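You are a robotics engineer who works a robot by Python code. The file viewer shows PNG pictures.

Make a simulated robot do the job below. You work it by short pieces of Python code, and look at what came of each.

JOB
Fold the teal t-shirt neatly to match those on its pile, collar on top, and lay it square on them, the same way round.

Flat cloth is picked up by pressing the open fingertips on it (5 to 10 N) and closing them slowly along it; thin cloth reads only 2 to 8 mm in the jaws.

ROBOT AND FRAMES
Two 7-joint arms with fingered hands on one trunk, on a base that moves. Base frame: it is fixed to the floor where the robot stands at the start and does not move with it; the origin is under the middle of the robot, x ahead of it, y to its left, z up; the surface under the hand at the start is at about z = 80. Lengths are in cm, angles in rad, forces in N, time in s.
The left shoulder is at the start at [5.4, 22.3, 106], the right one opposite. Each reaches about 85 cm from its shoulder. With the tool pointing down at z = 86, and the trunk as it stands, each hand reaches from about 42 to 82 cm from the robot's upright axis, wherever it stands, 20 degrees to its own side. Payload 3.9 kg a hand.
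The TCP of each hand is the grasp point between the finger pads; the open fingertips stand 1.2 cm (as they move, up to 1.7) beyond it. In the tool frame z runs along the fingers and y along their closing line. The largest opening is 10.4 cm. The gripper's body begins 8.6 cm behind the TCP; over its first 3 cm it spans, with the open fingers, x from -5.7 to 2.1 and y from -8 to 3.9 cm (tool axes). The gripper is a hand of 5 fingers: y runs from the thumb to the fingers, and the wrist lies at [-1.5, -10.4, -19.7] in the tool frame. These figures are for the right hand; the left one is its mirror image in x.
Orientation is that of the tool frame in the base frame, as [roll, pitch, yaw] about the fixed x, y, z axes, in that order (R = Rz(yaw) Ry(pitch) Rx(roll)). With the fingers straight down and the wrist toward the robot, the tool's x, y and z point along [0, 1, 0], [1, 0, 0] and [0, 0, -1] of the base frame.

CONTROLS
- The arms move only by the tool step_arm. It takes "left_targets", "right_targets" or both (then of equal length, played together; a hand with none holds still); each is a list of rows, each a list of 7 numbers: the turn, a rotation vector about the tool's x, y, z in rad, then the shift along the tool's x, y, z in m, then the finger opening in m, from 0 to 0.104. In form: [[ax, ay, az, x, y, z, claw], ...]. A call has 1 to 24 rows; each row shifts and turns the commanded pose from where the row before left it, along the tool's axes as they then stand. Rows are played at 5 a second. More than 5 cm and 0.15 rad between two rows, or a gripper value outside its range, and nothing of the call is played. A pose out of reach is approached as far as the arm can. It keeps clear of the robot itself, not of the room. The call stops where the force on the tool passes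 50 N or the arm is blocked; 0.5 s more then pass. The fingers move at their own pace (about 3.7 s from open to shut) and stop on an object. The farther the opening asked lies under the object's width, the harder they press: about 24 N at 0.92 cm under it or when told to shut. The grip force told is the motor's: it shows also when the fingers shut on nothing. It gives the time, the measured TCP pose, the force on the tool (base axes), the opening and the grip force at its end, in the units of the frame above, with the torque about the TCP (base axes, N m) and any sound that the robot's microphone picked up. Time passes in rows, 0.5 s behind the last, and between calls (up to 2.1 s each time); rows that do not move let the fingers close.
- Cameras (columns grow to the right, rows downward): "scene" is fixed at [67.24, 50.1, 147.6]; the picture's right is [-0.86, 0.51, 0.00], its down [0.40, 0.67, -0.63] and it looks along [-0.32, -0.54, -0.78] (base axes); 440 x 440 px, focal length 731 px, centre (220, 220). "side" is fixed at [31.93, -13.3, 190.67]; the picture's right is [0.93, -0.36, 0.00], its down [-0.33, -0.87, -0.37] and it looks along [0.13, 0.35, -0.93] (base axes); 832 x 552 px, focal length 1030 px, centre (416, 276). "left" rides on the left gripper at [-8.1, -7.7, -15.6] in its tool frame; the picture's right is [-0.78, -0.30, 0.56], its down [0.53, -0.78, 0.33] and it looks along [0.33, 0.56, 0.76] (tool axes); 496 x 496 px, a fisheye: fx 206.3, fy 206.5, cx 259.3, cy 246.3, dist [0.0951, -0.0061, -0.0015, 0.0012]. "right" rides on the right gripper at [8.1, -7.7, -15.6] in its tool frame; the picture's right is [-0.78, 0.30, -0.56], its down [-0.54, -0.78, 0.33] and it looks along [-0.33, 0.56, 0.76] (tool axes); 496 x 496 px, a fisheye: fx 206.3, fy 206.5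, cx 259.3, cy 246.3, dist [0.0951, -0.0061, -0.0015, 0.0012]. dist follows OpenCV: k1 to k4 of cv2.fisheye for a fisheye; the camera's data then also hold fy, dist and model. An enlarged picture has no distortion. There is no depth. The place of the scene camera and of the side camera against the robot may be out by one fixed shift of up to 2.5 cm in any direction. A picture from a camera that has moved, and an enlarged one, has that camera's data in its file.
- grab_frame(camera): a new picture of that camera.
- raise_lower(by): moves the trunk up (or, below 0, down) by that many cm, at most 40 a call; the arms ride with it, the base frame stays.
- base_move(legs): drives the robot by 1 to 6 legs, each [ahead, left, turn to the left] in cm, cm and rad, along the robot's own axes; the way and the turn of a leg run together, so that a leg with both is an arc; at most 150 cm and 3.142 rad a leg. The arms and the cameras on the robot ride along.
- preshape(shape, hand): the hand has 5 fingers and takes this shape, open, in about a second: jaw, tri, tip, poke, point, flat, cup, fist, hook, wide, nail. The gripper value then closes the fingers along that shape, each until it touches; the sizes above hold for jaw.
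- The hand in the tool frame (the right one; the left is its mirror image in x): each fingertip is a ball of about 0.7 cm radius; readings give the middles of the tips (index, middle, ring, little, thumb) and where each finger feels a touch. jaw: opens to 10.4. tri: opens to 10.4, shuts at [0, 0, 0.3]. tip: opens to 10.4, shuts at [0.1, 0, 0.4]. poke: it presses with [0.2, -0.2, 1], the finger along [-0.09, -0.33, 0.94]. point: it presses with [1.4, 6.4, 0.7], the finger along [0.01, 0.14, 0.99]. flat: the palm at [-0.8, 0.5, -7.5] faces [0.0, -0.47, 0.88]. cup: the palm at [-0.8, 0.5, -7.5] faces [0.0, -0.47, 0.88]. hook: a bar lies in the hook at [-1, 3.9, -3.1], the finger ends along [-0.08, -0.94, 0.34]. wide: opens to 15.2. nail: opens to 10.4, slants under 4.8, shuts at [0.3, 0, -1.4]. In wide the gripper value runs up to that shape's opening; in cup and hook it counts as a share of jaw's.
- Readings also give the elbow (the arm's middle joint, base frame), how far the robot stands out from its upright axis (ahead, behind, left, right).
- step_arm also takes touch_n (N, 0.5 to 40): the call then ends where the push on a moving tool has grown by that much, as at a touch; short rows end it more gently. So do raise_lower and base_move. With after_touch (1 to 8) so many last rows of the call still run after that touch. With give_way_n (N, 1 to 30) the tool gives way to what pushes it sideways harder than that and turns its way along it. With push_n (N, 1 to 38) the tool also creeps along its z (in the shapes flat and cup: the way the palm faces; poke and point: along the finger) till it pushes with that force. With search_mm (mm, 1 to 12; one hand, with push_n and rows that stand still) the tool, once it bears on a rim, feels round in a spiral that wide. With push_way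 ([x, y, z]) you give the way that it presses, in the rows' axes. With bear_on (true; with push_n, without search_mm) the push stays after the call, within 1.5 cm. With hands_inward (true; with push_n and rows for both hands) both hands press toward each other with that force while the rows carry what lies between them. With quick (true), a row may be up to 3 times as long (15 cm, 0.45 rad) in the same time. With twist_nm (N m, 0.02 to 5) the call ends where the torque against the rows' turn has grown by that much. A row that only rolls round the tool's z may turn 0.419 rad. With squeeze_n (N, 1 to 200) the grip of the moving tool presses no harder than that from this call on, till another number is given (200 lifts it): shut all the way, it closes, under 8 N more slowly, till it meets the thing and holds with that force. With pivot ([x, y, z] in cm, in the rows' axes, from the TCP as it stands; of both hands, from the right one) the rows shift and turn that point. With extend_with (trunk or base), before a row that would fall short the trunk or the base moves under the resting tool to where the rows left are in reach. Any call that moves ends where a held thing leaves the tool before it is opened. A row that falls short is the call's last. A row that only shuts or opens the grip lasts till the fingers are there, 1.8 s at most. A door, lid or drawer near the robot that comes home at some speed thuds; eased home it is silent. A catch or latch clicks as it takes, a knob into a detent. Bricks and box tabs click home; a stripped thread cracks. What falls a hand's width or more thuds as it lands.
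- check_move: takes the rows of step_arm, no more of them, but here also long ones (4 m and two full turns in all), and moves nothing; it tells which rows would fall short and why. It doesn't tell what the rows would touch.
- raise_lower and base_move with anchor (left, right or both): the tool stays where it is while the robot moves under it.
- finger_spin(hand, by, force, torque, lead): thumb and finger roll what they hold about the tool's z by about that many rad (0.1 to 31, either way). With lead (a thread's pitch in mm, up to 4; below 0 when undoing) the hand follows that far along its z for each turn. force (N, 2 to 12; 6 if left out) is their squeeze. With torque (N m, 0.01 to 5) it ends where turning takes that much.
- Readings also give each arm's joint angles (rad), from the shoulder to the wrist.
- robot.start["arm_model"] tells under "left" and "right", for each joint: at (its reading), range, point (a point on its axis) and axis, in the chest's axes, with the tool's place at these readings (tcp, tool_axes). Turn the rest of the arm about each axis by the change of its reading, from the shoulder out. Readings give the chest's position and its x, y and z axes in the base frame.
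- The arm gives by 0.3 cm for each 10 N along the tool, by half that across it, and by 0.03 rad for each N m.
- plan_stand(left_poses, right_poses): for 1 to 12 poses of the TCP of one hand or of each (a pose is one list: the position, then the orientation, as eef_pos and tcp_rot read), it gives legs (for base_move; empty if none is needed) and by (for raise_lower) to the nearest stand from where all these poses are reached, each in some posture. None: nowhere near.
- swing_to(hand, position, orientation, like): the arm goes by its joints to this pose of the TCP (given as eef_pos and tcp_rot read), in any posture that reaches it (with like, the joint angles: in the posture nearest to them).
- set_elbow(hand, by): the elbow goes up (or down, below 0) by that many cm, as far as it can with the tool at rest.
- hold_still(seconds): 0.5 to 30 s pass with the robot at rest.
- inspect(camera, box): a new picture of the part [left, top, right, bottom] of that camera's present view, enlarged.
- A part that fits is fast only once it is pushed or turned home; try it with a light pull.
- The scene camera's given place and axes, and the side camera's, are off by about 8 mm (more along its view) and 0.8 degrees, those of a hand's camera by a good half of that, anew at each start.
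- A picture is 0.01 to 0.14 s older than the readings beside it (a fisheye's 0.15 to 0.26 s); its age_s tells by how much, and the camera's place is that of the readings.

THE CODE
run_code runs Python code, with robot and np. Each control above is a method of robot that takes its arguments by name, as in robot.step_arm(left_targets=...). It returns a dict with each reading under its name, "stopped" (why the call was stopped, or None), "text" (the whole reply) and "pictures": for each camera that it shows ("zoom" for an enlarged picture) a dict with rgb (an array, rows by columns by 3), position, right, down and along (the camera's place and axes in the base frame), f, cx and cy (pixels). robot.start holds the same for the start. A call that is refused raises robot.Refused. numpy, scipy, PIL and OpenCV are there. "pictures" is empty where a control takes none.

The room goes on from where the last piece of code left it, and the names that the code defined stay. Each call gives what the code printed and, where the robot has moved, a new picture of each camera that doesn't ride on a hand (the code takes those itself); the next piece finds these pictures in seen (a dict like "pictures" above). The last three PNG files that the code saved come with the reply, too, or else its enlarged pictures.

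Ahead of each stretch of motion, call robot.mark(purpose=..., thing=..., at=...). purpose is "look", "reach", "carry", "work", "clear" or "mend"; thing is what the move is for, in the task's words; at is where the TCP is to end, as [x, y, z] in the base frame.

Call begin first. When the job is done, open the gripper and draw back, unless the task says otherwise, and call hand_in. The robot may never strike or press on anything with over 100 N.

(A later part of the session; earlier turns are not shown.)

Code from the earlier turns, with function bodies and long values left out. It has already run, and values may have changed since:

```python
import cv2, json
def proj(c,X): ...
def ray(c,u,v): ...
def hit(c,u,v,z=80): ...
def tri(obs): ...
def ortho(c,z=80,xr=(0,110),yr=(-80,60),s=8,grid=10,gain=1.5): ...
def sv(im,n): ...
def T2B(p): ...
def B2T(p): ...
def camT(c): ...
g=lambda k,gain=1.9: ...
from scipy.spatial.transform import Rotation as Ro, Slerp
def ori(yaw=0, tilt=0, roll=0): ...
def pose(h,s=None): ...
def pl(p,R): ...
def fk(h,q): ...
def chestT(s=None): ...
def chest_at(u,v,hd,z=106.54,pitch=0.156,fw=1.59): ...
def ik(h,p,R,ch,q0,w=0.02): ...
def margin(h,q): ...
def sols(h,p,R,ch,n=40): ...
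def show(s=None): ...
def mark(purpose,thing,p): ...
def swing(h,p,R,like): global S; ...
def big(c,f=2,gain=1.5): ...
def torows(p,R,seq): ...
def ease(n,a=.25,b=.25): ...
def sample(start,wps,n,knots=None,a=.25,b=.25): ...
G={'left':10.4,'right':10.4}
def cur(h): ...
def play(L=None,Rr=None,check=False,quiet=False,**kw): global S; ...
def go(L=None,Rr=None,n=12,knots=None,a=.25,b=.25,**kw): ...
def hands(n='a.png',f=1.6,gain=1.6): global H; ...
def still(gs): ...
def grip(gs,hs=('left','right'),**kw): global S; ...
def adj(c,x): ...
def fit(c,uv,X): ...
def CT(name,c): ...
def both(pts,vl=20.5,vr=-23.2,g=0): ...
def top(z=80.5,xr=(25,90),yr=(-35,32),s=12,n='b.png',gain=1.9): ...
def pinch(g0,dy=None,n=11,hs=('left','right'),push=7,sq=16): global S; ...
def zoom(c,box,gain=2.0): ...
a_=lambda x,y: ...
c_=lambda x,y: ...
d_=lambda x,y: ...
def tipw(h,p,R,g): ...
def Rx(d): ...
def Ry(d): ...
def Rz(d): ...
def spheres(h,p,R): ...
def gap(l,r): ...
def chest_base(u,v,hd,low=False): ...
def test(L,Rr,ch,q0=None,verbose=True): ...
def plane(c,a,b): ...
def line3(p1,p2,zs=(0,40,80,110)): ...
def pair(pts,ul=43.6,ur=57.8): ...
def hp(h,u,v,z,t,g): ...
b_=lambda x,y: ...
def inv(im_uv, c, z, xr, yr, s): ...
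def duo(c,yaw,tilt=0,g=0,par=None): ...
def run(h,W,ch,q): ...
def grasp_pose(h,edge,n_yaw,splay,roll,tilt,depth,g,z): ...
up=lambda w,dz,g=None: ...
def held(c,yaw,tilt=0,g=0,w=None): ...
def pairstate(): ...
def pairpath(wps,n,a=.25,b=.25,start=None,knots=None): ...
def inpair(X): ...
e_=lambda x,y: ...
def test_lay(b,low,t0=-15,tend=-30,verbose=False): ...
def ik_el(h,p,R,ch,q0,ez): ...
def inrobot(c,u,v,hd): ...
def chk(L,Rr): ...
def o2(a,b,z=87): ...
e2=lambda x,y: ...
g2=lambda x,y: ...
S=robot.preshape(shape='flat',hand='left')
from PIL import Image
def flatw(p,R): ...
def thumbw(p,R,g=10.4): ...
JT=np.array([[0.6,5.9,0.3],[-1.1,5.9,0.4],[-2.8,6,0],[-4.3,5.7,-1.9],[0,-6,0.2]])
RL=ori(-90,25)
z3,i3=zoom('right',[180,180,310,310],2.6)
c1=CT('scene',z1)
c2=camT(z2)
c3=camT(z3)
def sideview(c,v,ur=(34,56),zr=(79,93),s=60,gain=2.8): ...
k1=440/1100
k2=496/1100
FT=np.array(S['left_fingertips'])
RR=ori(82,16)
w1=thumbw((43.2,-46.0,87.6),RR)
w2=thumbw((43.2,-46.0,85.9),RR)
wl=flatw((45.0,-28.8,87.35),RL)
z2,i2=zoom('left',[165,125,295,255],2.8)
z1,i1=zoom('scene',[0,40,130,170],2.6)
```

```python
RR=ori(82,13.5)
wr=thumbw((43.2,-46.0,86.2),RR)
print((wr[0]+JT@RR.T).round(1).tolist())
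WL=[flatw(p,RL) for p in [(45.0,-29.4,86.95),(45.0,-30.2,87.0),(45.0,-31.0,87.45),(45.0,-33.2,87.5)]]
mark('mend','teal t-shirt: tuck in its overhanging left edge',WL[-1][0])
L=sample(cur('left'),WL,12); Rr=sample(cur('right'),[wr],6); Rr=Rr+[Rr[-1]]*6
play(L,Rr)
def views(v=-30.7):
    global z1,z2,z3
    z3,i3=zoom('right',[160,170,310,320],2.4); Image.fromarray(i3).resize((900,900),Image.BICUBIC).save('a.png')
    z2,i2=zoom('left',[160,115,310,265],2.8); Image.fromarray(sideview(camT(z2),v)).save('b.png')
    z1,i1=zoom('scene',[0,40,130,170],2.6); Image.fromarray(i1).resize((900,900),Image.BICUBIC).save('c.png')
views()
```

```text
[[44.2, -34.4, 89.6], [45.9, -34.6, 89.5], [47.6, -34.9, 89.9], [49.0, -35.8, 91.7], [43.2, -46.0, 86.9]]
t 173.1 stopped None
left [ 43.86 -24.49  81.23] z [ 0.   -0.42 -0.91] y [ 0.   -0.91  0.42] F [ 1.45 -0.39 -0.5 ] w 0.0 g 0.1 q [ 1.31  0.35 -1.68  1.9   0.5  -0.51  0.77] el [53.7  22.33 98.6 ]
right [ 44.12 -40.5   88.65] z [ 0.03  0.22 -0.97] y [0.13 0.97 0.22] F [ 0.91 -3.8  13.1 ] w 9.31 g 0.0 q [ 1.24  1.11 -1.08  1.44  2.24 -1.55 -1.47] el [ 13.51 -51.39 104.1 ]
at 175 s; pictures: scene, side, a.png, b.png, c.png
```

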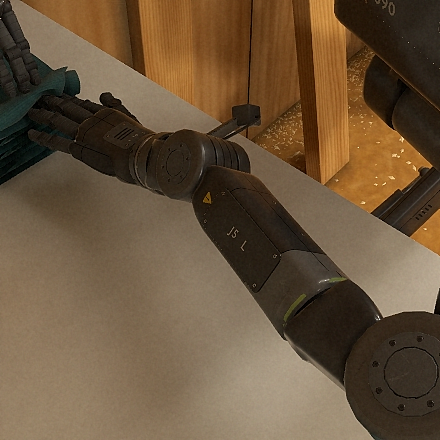

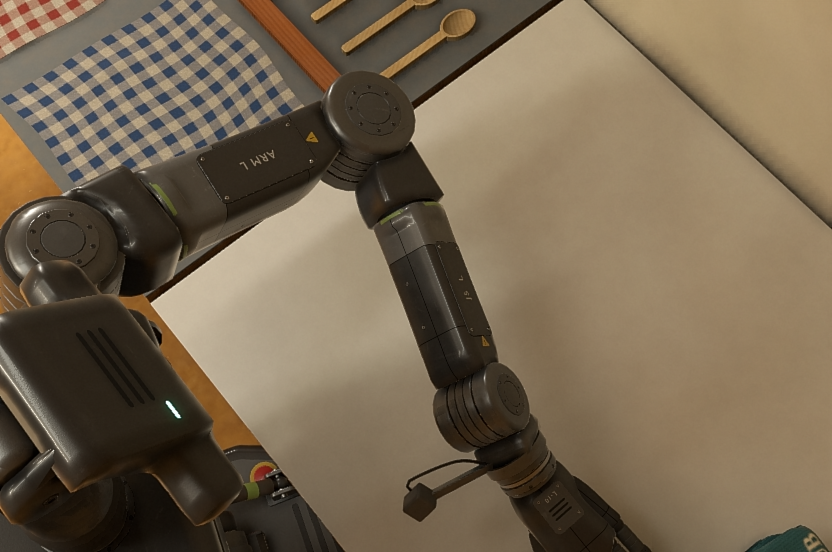

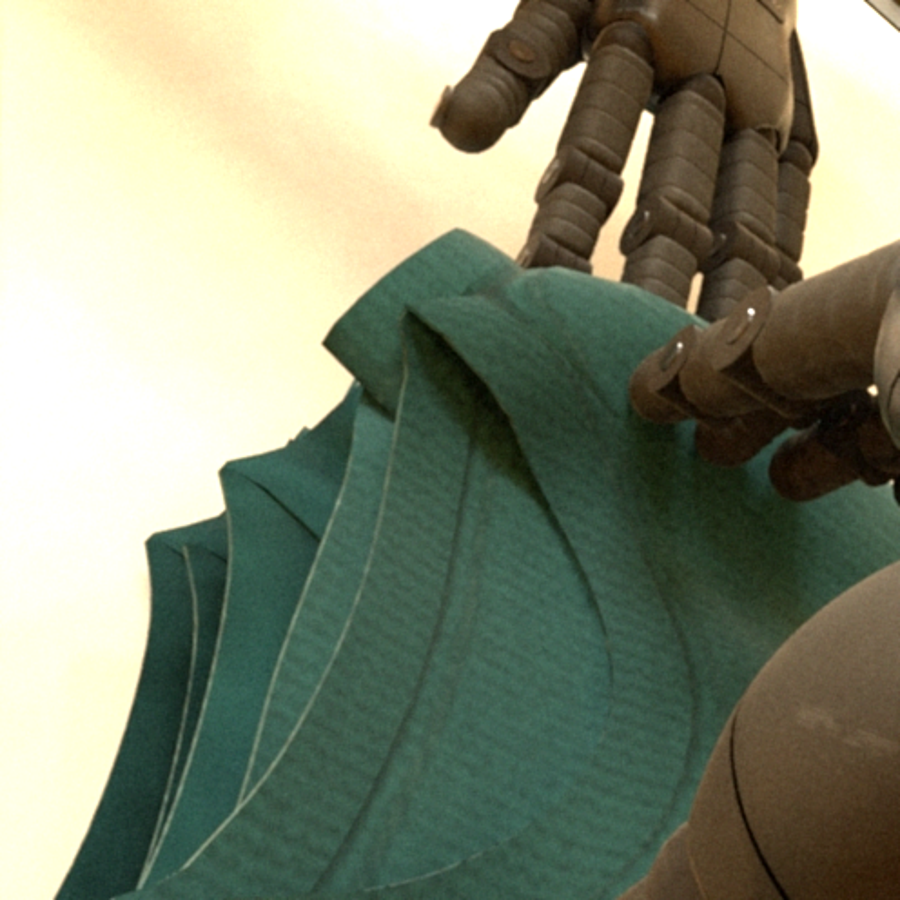

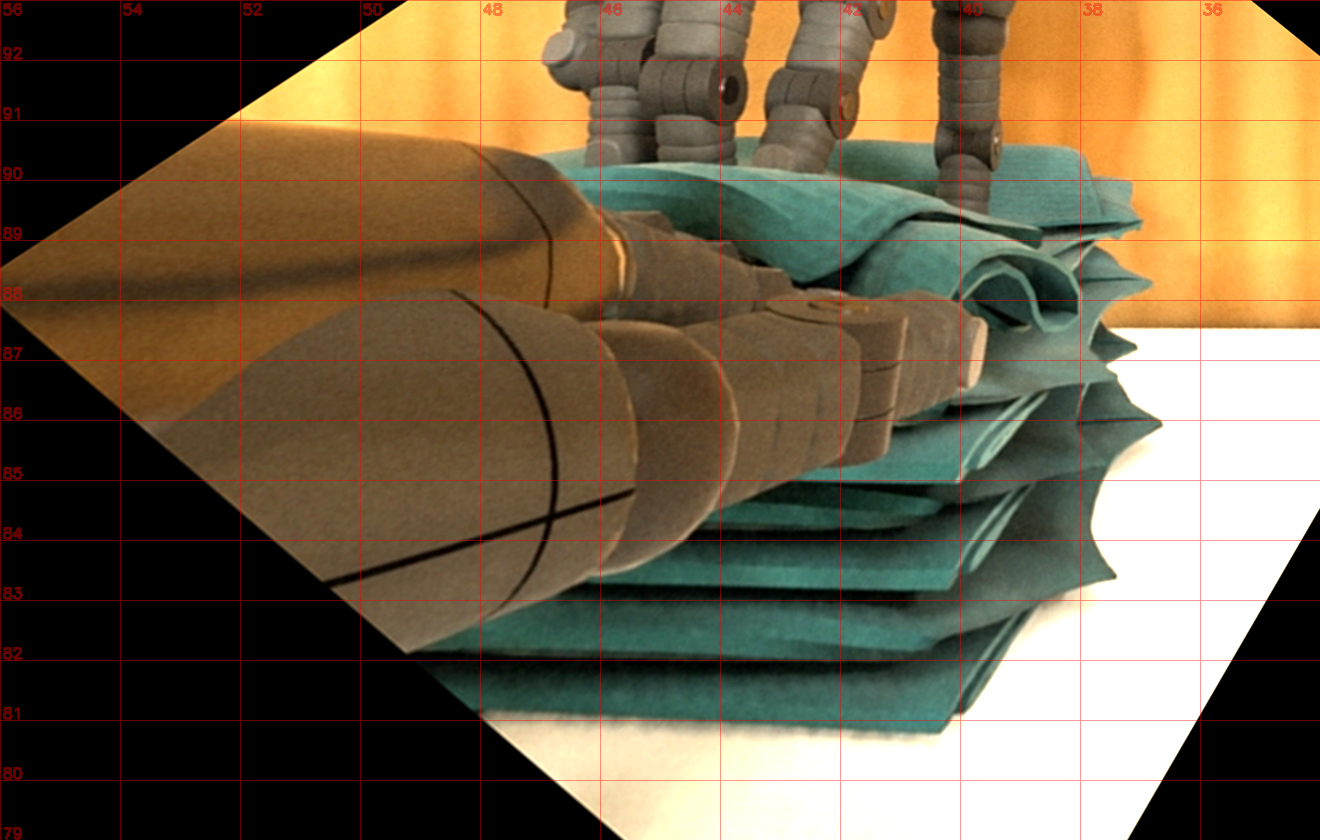

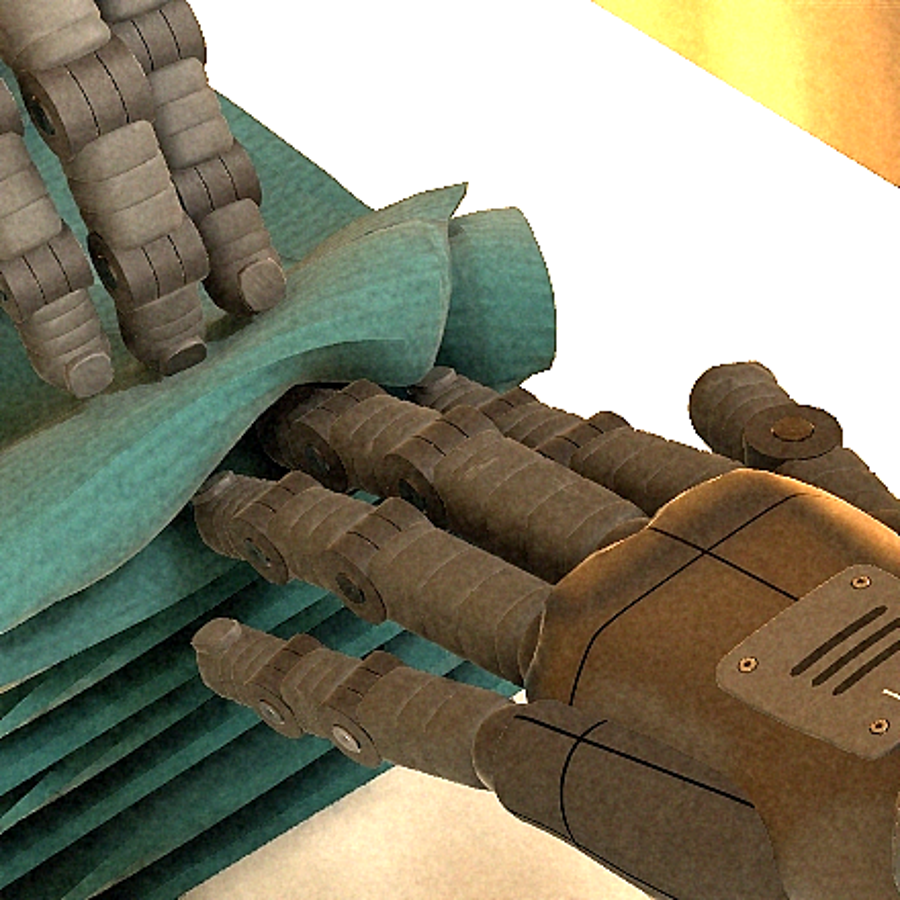

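```python
k1=440/900;k2=496/900
c1=CT('scene',z1); c2=camT(z2); c3=camT(z3)
print('hem corner',tri([(c1,555*k1,355*k1),(c3,457*k2,229*k2)]))
print('hem loop',tri([(c1,517*k1,207*k1),(c3,324*k2,343*k2)]))
print('collar tip',tri([(c1,467*k1,183*k1),(c3,406*k2,306*k2)]))
print('shoulder',tri([(c1,432*k1,375*k1),(c3,522*k2,268*k2)]))
for h in ['left','right']:
    p,R=pose(h); print(h,(p+np.array(S[h+'_fingertips'])@R.T).round(2).tolist())
print([l for l in S['text'].split('\n') if 'touch' in l or 'feel' in l])
```

```text
hem corner (array([ 40.42, -31.08,  87.7 ]), [0.24, 0.24])
hem loop (array([ 38.24, -35.21,  87.17]), [0.21, 0.21])
collar tip (array([ 39.21, -34.9 ,  88.58]), [0.04, 0.04])
shoulder (array([ 42.15, -31.79,  88.12]), [0.56, 0.56])
left [[42.64, -32.09, 87.05], [44.99, -33.29, 87.42], [47.19, -32.25, 87.54], [49.29, -29.79, 87.24], [39.85, -27.76, 87.88]]
right [[44.29, -34.78, 89.64], [46.05, -34.88, 89.64], [47.71, -35.13, 89.99], [49.1, -35.96, 91.81], [43.19, -46.23, 87.36]]
[]
at 175 s; pictures: none, as the robot has not moved
```

```python
p,R=pose('right')
piv=p+R@np.array(S['right_fingertips'][1])
dR=Ro.from_rotvec(R[:,0]*np.radians(0)).as_matrix()
R2=ori(82,11.6); p2=piv-R2@np.array(S['right_fingertips'][1])
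print((p2+np.array(S['right_fingertips'])@R2.T).round(2).tolist())
WL=[flatw(q,RL) for q in [(45.0,-35.0,87.45),(45.0,-36.8,87.4)]]
mark('mend','teal t-shirt: tuck in its overhanging left edge',WL[-1][0])
L=sample(cur('left'),WL,10); Rr=sample(cur('right'),[(p2,R2,G['right'])],4); Rr=Rr+[Rr[-1]]*6
play(L,Rr)
views()
for h in ['left','right']:
    p,R=pose(h); print(h,(p+np.array(S[h+'_fingertips'])@R.T).round(2).tolist())
```

```text
[[44.29, -34.77, 89.65], [46.05, -34.88, 89.64], [47.71, -35.13, 89.98], [49.11, -35.92, 91.81], [43.15, -46.27, 87.65]]
t 178.0 stopped None
left [ 43.85 -28.03  81.13] z [-0.   -0.42 -0.91] y [ 0.   -0.91  0.42] F [ 1.05  0.59 -1.2 ] w 0.0 g 0.0 q [ 1.33  0.25 -1.68  1.79  0.52 -0.49  0.78] el [53.54 18.79 98.9 ]
right [ 44.05 -40.5   88.62] z [ 0.03  0.21 -0.98] y [0.13 0.97 0.21] F [ 1.1  -4.19  9.4 ] w 9.17 g 0.1 q [ 1.24  1.12 -1.08  1.45  2.23 -1.55 -1.46] el [ 13.41 -51.36 104.2 ]
left [[42.78, -35.64, 86.89], [45.0, -36.83, 87.32], [47.2, -35.79, 87.44], [49.29, -33.21, 87.27], [39.86, -31.3, 87.79]]
right [[44.22, -34.64, 89.62], [45.98, -34.73, 89.54], [47.64, -35.11, 89.89], [49.03, -35.92, 91.71], [43.13, -46.08, 87.28]]
at 180 s; pictures: scene, side, a.png, b.png, c.png
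```

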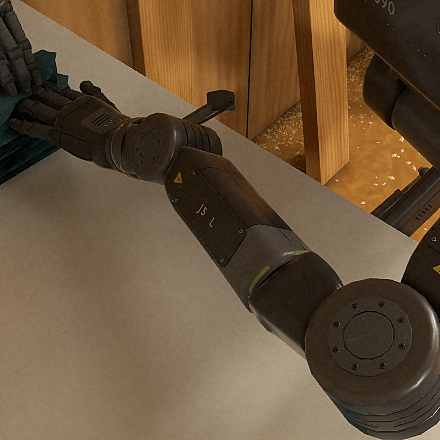

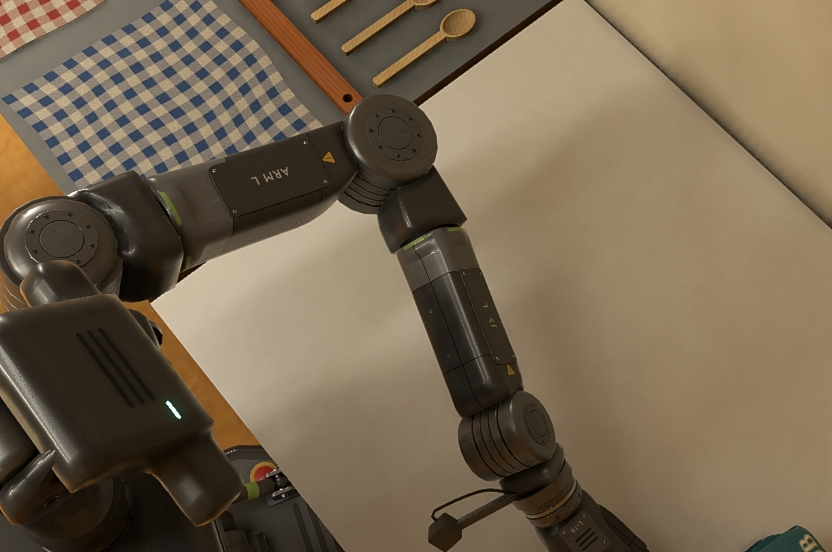

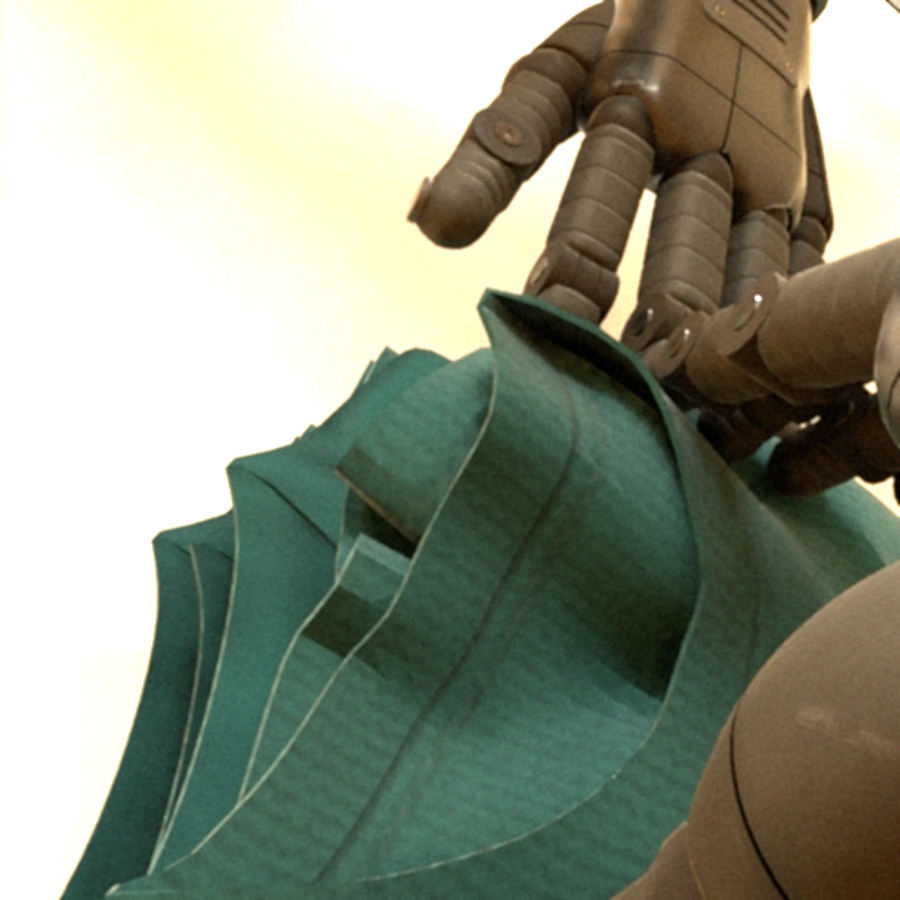

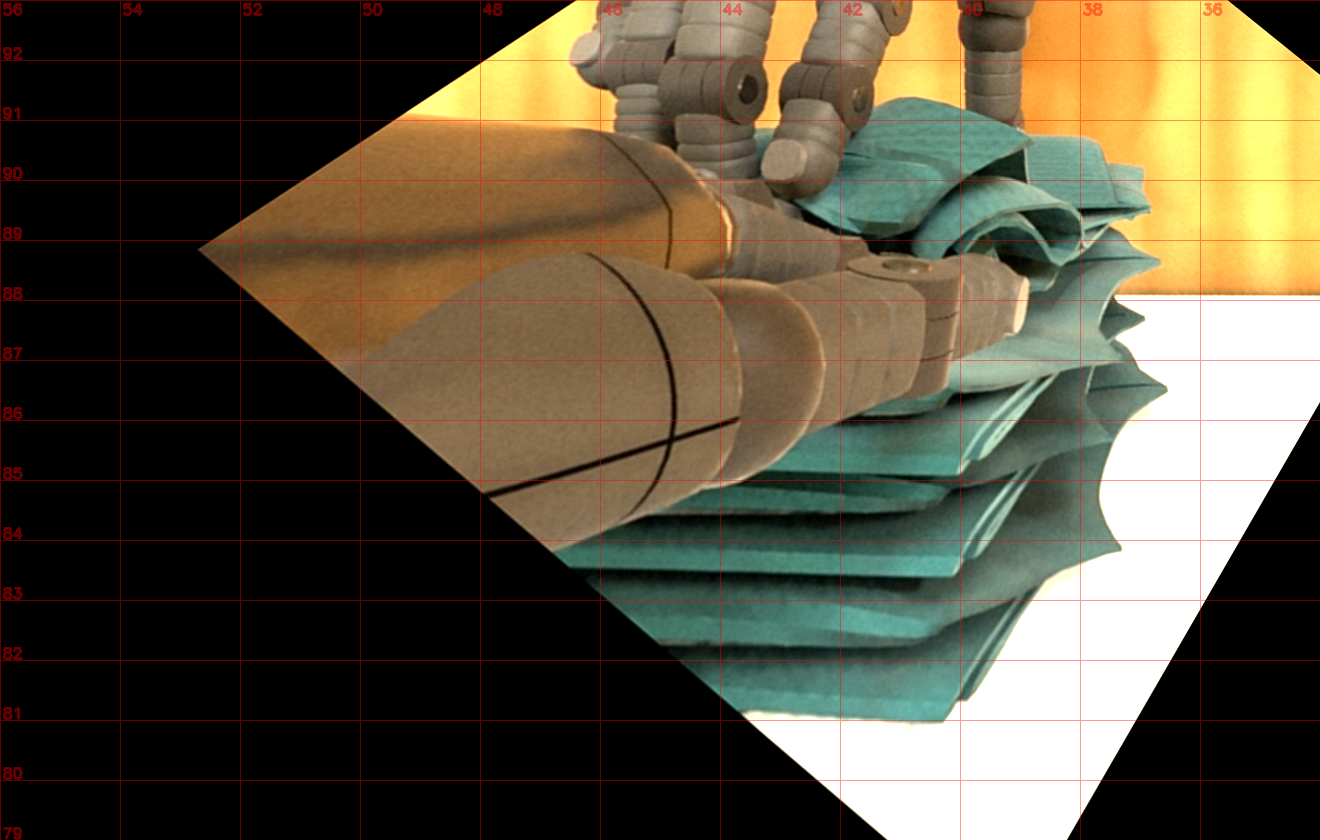

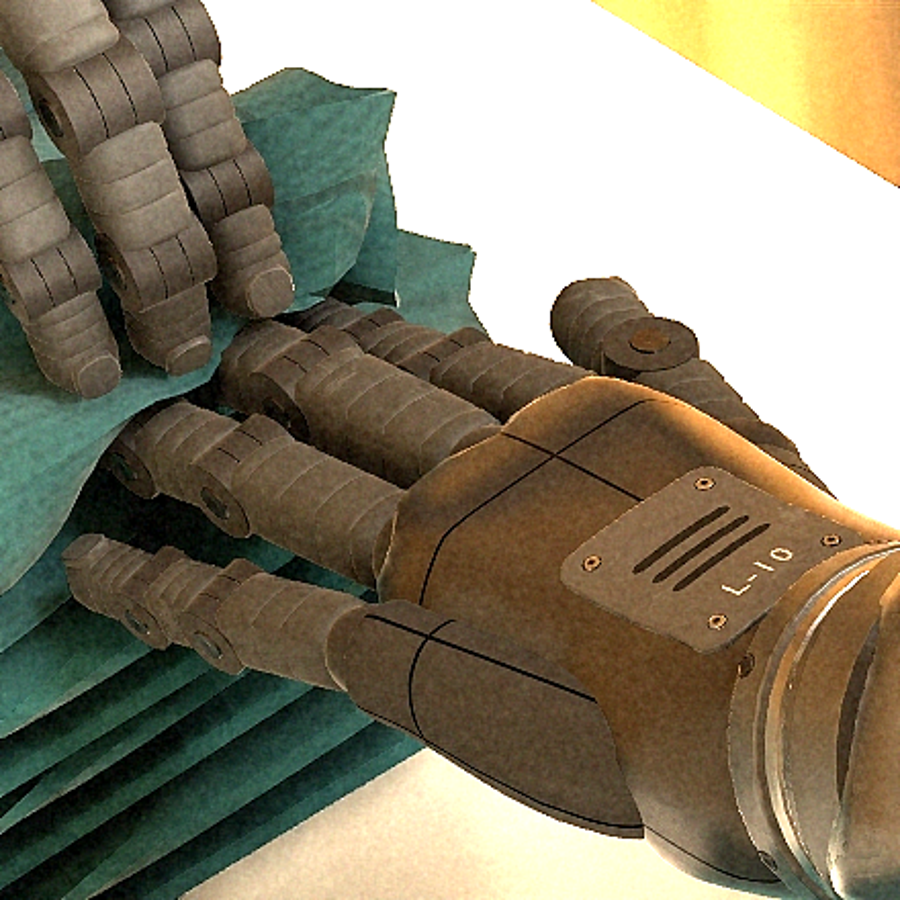

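```python
p,R=pose('right'); T=np.array(S['right_fingertips'])
piv=p+R@T[4]+[0,0,0.1]
R2=ori(82,15); p2=piv-R2@T[4]
print((p2+T@R2.T).round(2).tolist())
WL=[flatw(q,RL) for q in [(45.0,-35.6,87.45),(45.0,-31.0,87.45)]]
mark('mend','teal t-shirt: draw the fingers out of its left edge',WL[-1][0])
L=sample(cur('left'),WL,9,a=.4); Rr=sample(cur('right'),[(p2,R2,G['right'])],3); Rr=Rr+[Rr[-1]]*6
play(L,Rr)
views(-32.5)
for h in ['left','right']:
    p,R=pose(h); print(h,(p+np.array(S[h+'_fingertips'])@R.T).round(2).tolist())
```

```text
[[44.25, -34.76, 90.26], [46.01, -34.86, 90.18], [47.66, -35.26, 90.52], [49.04, -36.16, 92.31], [43.13, -46.08, 87.38]]
t 182.4 stopped None
left [ 43.81 -22.29  81.2 ] z [ 0.   -0.42 -0.91] y [ 0.   -0.91  0.42] F [ 1.06 -1.21 -0.3 ] w 0.0 g 0.1 q [ 1.3   0.42 -1.68  1.97  0.48 -0.51  0.77] el [53.72 24.55 98.6 ]
right [ 44.03 -40.55  88.85] z [ 0.03  0.25 -0.97] y [0.14 0.96 0.25] F [ 0.93 -2.22  7.  ] w 9.24 g 0.0 q [ 1.23  1.11 -1.07  1.43  2.26 -1.56 -1.48] el [ 13.41 -51.36 104.  ]
left [[42.75, -29.82, 87.04], [44.93, -31.08, 87.39], [47.12, -30.18, 87.54], [49.32, -27.58, 87.49], [39.8, -25.55, 87.85]]
right [[44.31, -35.13, 89.85], [46.0, -34.93, 89.91], [47.66, -35.24, 90.31], [49.05, -36.13, 92.1], [43.16, -45.97, 87.3]]
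at 184 s; pictures: scene, side, a.png, b.png, c.png
```

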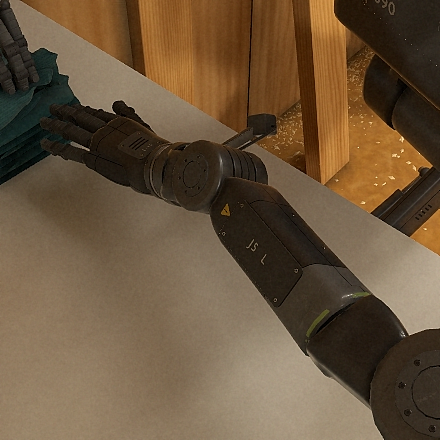

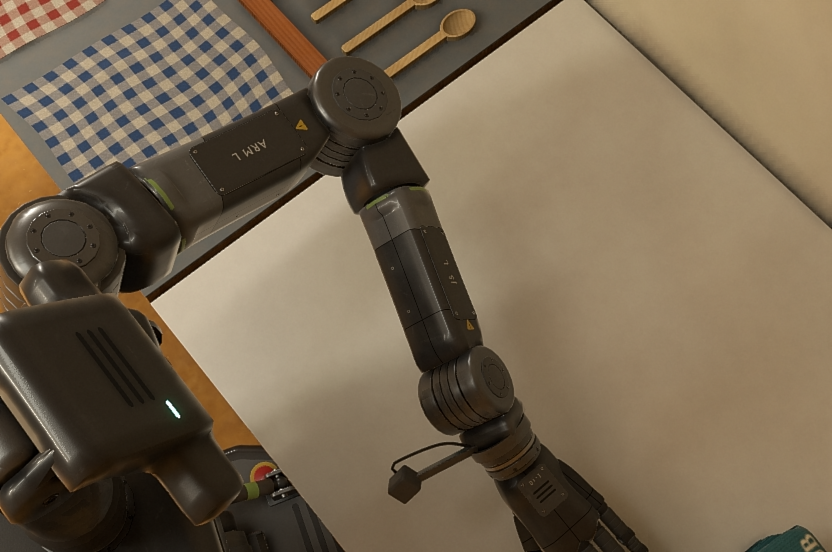

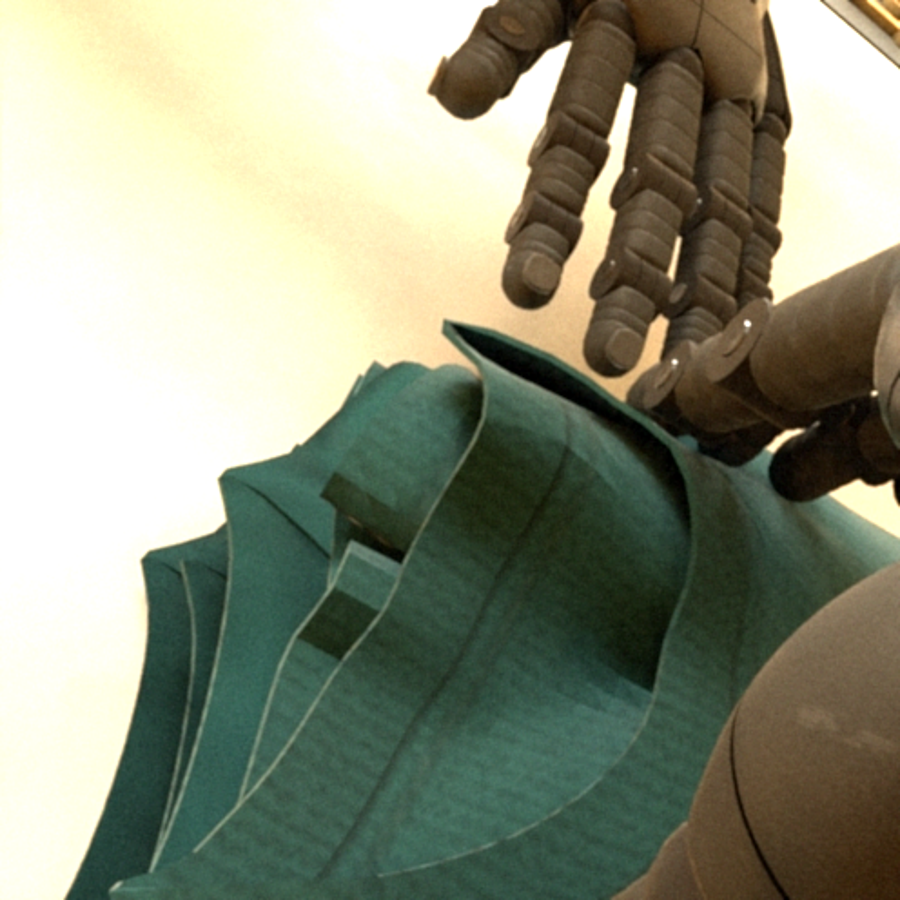

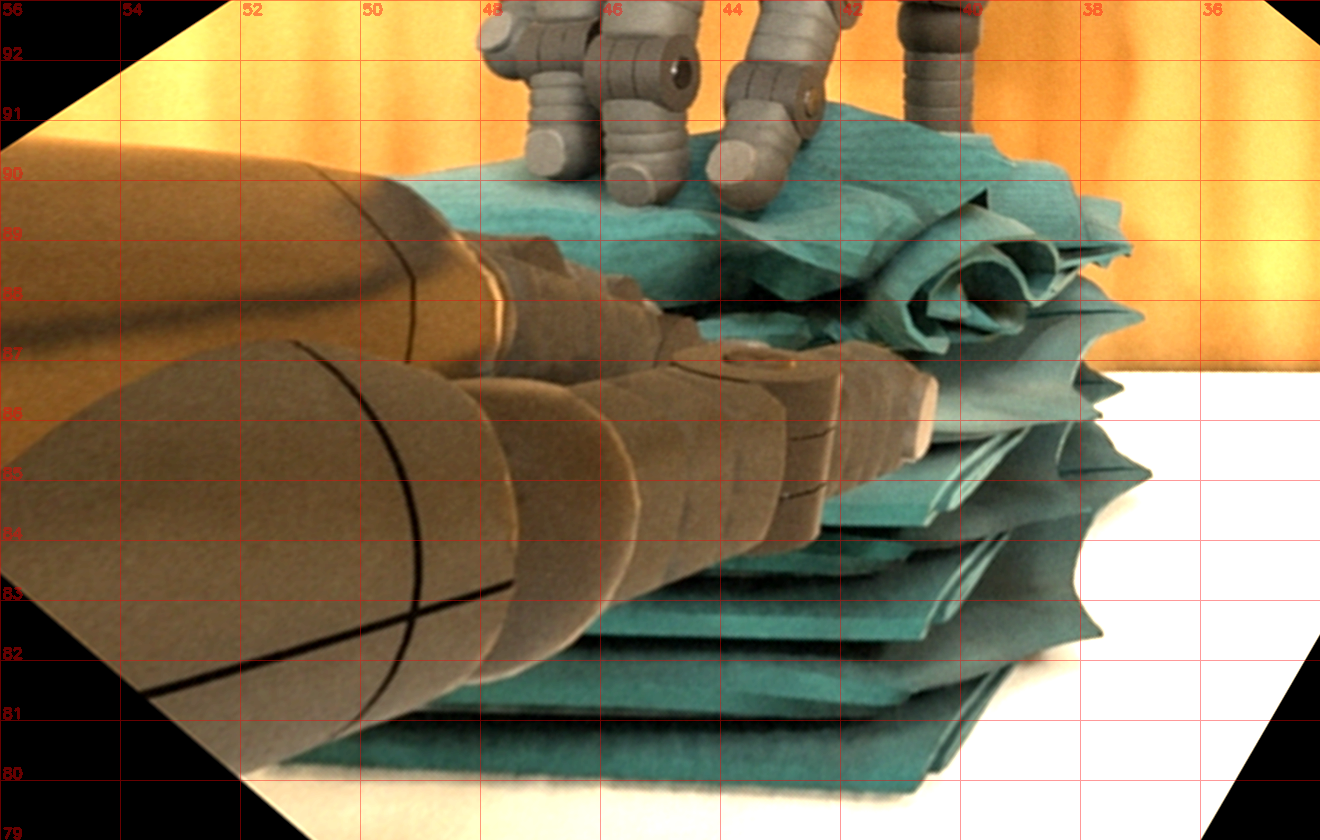

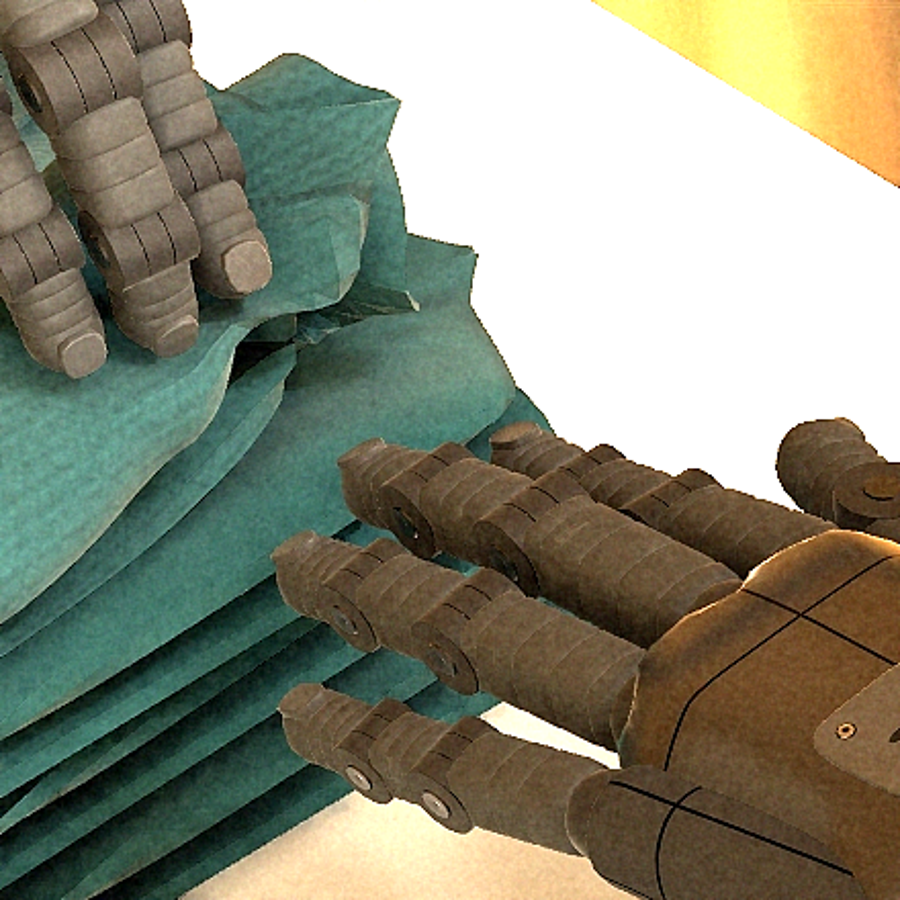

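```python
c1=CT('scene',z1); c2=camT(z2); c3=camT(z3)
def svp(x,y,v=-32.5,ur=(34,56),zr=(79,93),s=60):
    uv=proj(c2,np.array([ur[1]-x/s,v,zr[1]-y/s])); return (c2,uv[0],uv[1])
print('collar tip',tri([(c1,400*k1,100*k1),(c3,443*k2,321*k2),svp(987,190)]))
print('hump top',tri([(c1,295*k1,54*k1),svp(835,102)]))
print('hem corner',tri([(c1,418*k1,308*k1),svp(945,350)]))
print('upper corner',tri([(c1,345*k1,297*k1),svp(862,277)]))
print('pile collar tip',tri([(c1,476*k1,250*k1),(c3,220*k2,473*k2)]))
hands()
Image.fromarray(ortho(camT(H['right']),88,(32,68),(-60,-24),28,2,2.0)).save('b.png')
Image.fromarray(ortho(c1,87.5,(32,60),(-50,-24),36,2,2.6)).save('c.png')
```

```text
collar tip (array([ 39.73, -35.83,  89.79]), [0.39, 0.12, 0.45])
hump top (array([ 42.22, -35.42,  91.86]), [0.91, 0.91])
hem corner (array([ 40.73, -34.93,  86.67]), [0.0, 0.0])
upper corner (array([ 42.24, -34.81,  88.01]), [0.02, 0.02])
pile collar tip (array([ 37.86, -37.04,  84.99]), [0.04, 0.04])
at 187 s; pictures: a.png, b.png, c.png
```

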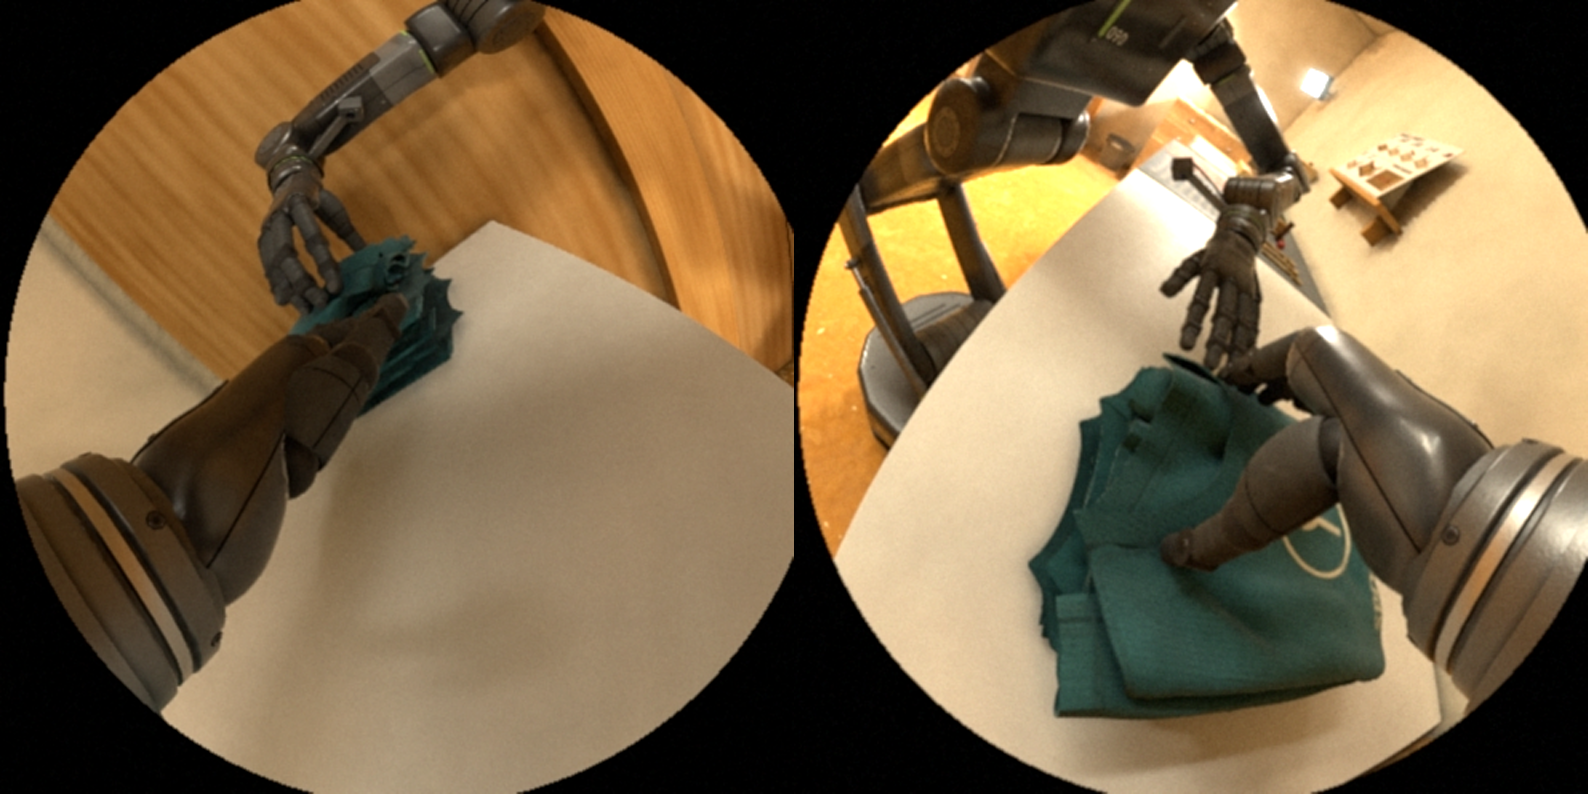

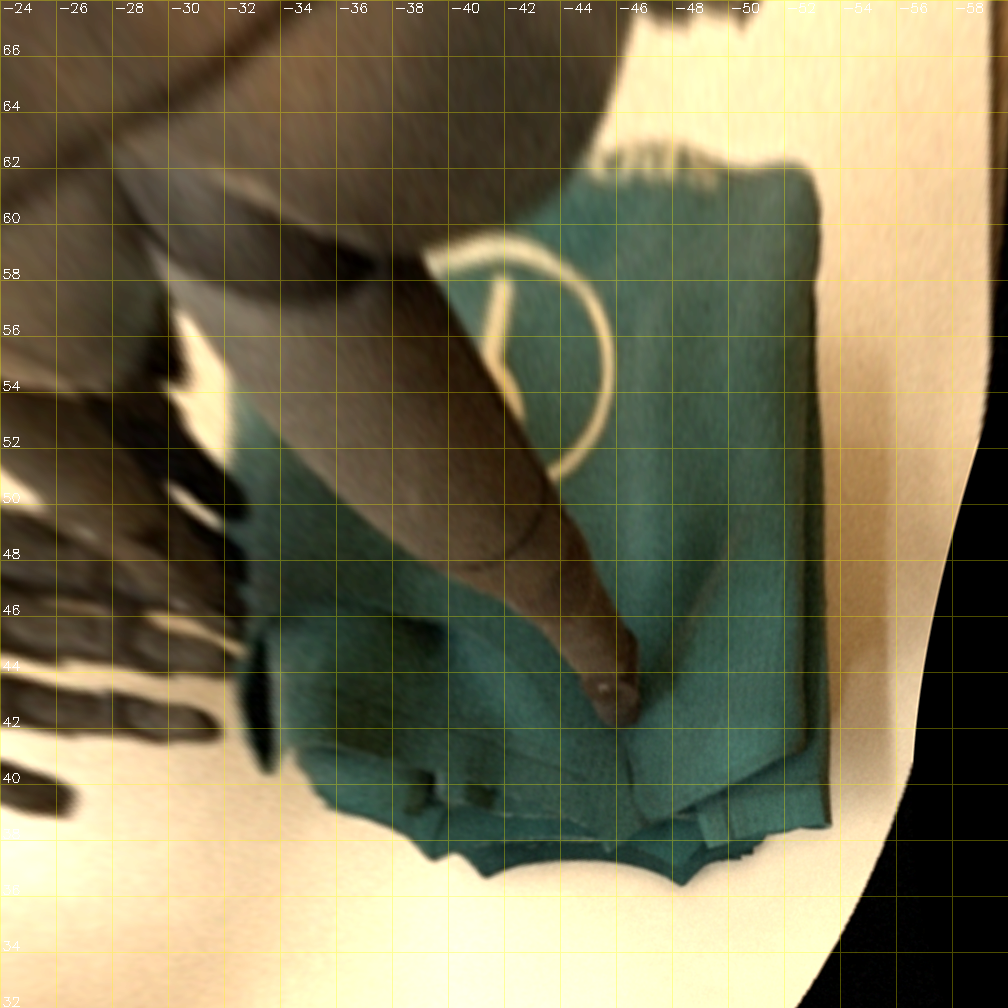

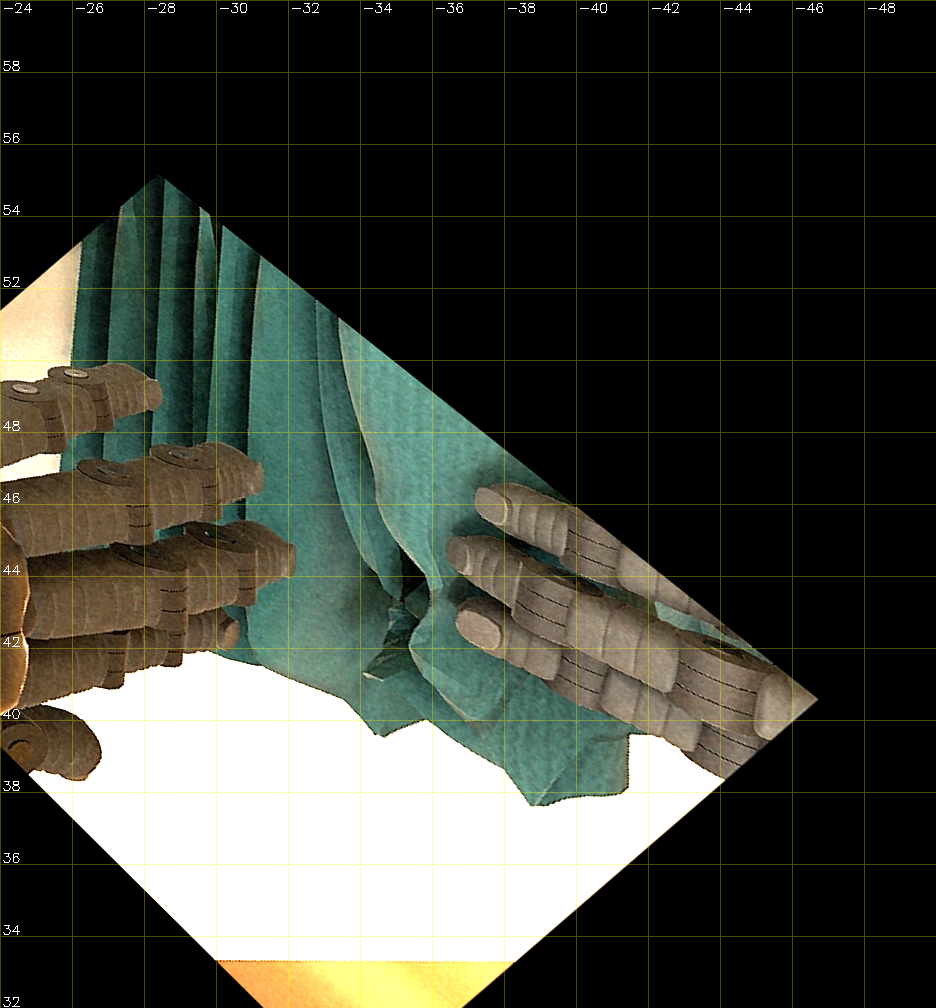

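```python
c=cur('right')
WR=[(c[0]+[0.3,0,4.5],ori(80,12),G['right']),(np.array([48,-43.5,100.5]),ori(45,3),G['right']),(np.array([52,-46,103.]),ori(0,-5),G['right'])]
RL2=ori(-90,27)
cl=cur('left')
WL=[flatw((44.6,-31.0,90.5),RL),flatw((43.8,-34,93.6),RL2),flatw((43.0,-42.0,93.3),RL2)]
Rr=sample(c,WR,18); L=sample(cl,WL,14); L=[cl]*4+L
print(chk(L,Rr))
JT2=np.array(S['right_fingertips'])
print([round(float(np.min(np.linalg.norm((l[0]+FT@l[1].T)[:,None]-(r[0]+JT2@r[1].T)[None],axis=-1))),1) for l,r in zip(L,Rr)])
o=run('right',Rr,chestT(),np.array(S['right_joint angles'])); print([x[2].round(0).tolist() for x in o[::3]],[x[3].round(0).tolist() for x in o[::3]])
mark('mend','teal t-shirt: press the hump beside its collar flat',WL[-1][0])
play(L,Rr)
hands()
z2,i2=zoom('left',[140,95,350,305],2.8); Image.fromarray(sideview(camT(z2),-35)).save('b.png')
Image.fromarray(ortho(camT(H['right']),88,(32,68),(-60,-24),28,2,2.0)).save('c.png')
```

```text
every row is in reach
[5.0, 5.7, 6.8, 8.1, 9.2, 10.0, 10.6, 11.3, 11.5, 11.5, 12.1, 13.0, 13.5, 12.7, 12.0, 11.6, 11.4, 11.3]
[[13.0, -52.0, 104.0], [13.0, -52.0, 106.0], [12.0, -52.0, 107.0], [13.0, -52.0, 109.0], [14.0, -52.0, 110.0], [15.0, -52.0, 111.0]] [[43.0, -56.0, 106.0], [43.0, -55.0, 111.0], [41.0, -54.0, 116.0], [41.0, -53.0, 120.0], [41.0, -50.0, 122.0], [43.0, -48.0, 123.0]]
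t 194.1 stopped None
left [ 41.9  -33.46  86.7 ] z [ 0.   -0.45 -0.89] y [-0.   -0.89  0.45] F [ 1.16 -0.93 -0.5 ] w 0.0 g 0.2 q [ 1.42  0.09 -1.63  1.72  0.58 -0.57  0.82] el [ 53.2   13.52 101.6 ]
right [ 51.92 -46.1  102.65] z [-0.09  0.02 -1.  ] y [ 1.    0.   -0.09] F [0.13 0.06 0.5 ] w 9.72 g 0.1 q [ 1.7   1.08 -1.18  1.61  1.5  -1.44  0.2 ] el [ 15.68 -51.51 111.3 ]
at 196 s; pictures: scene, side, a.png, b.png, c.png
```

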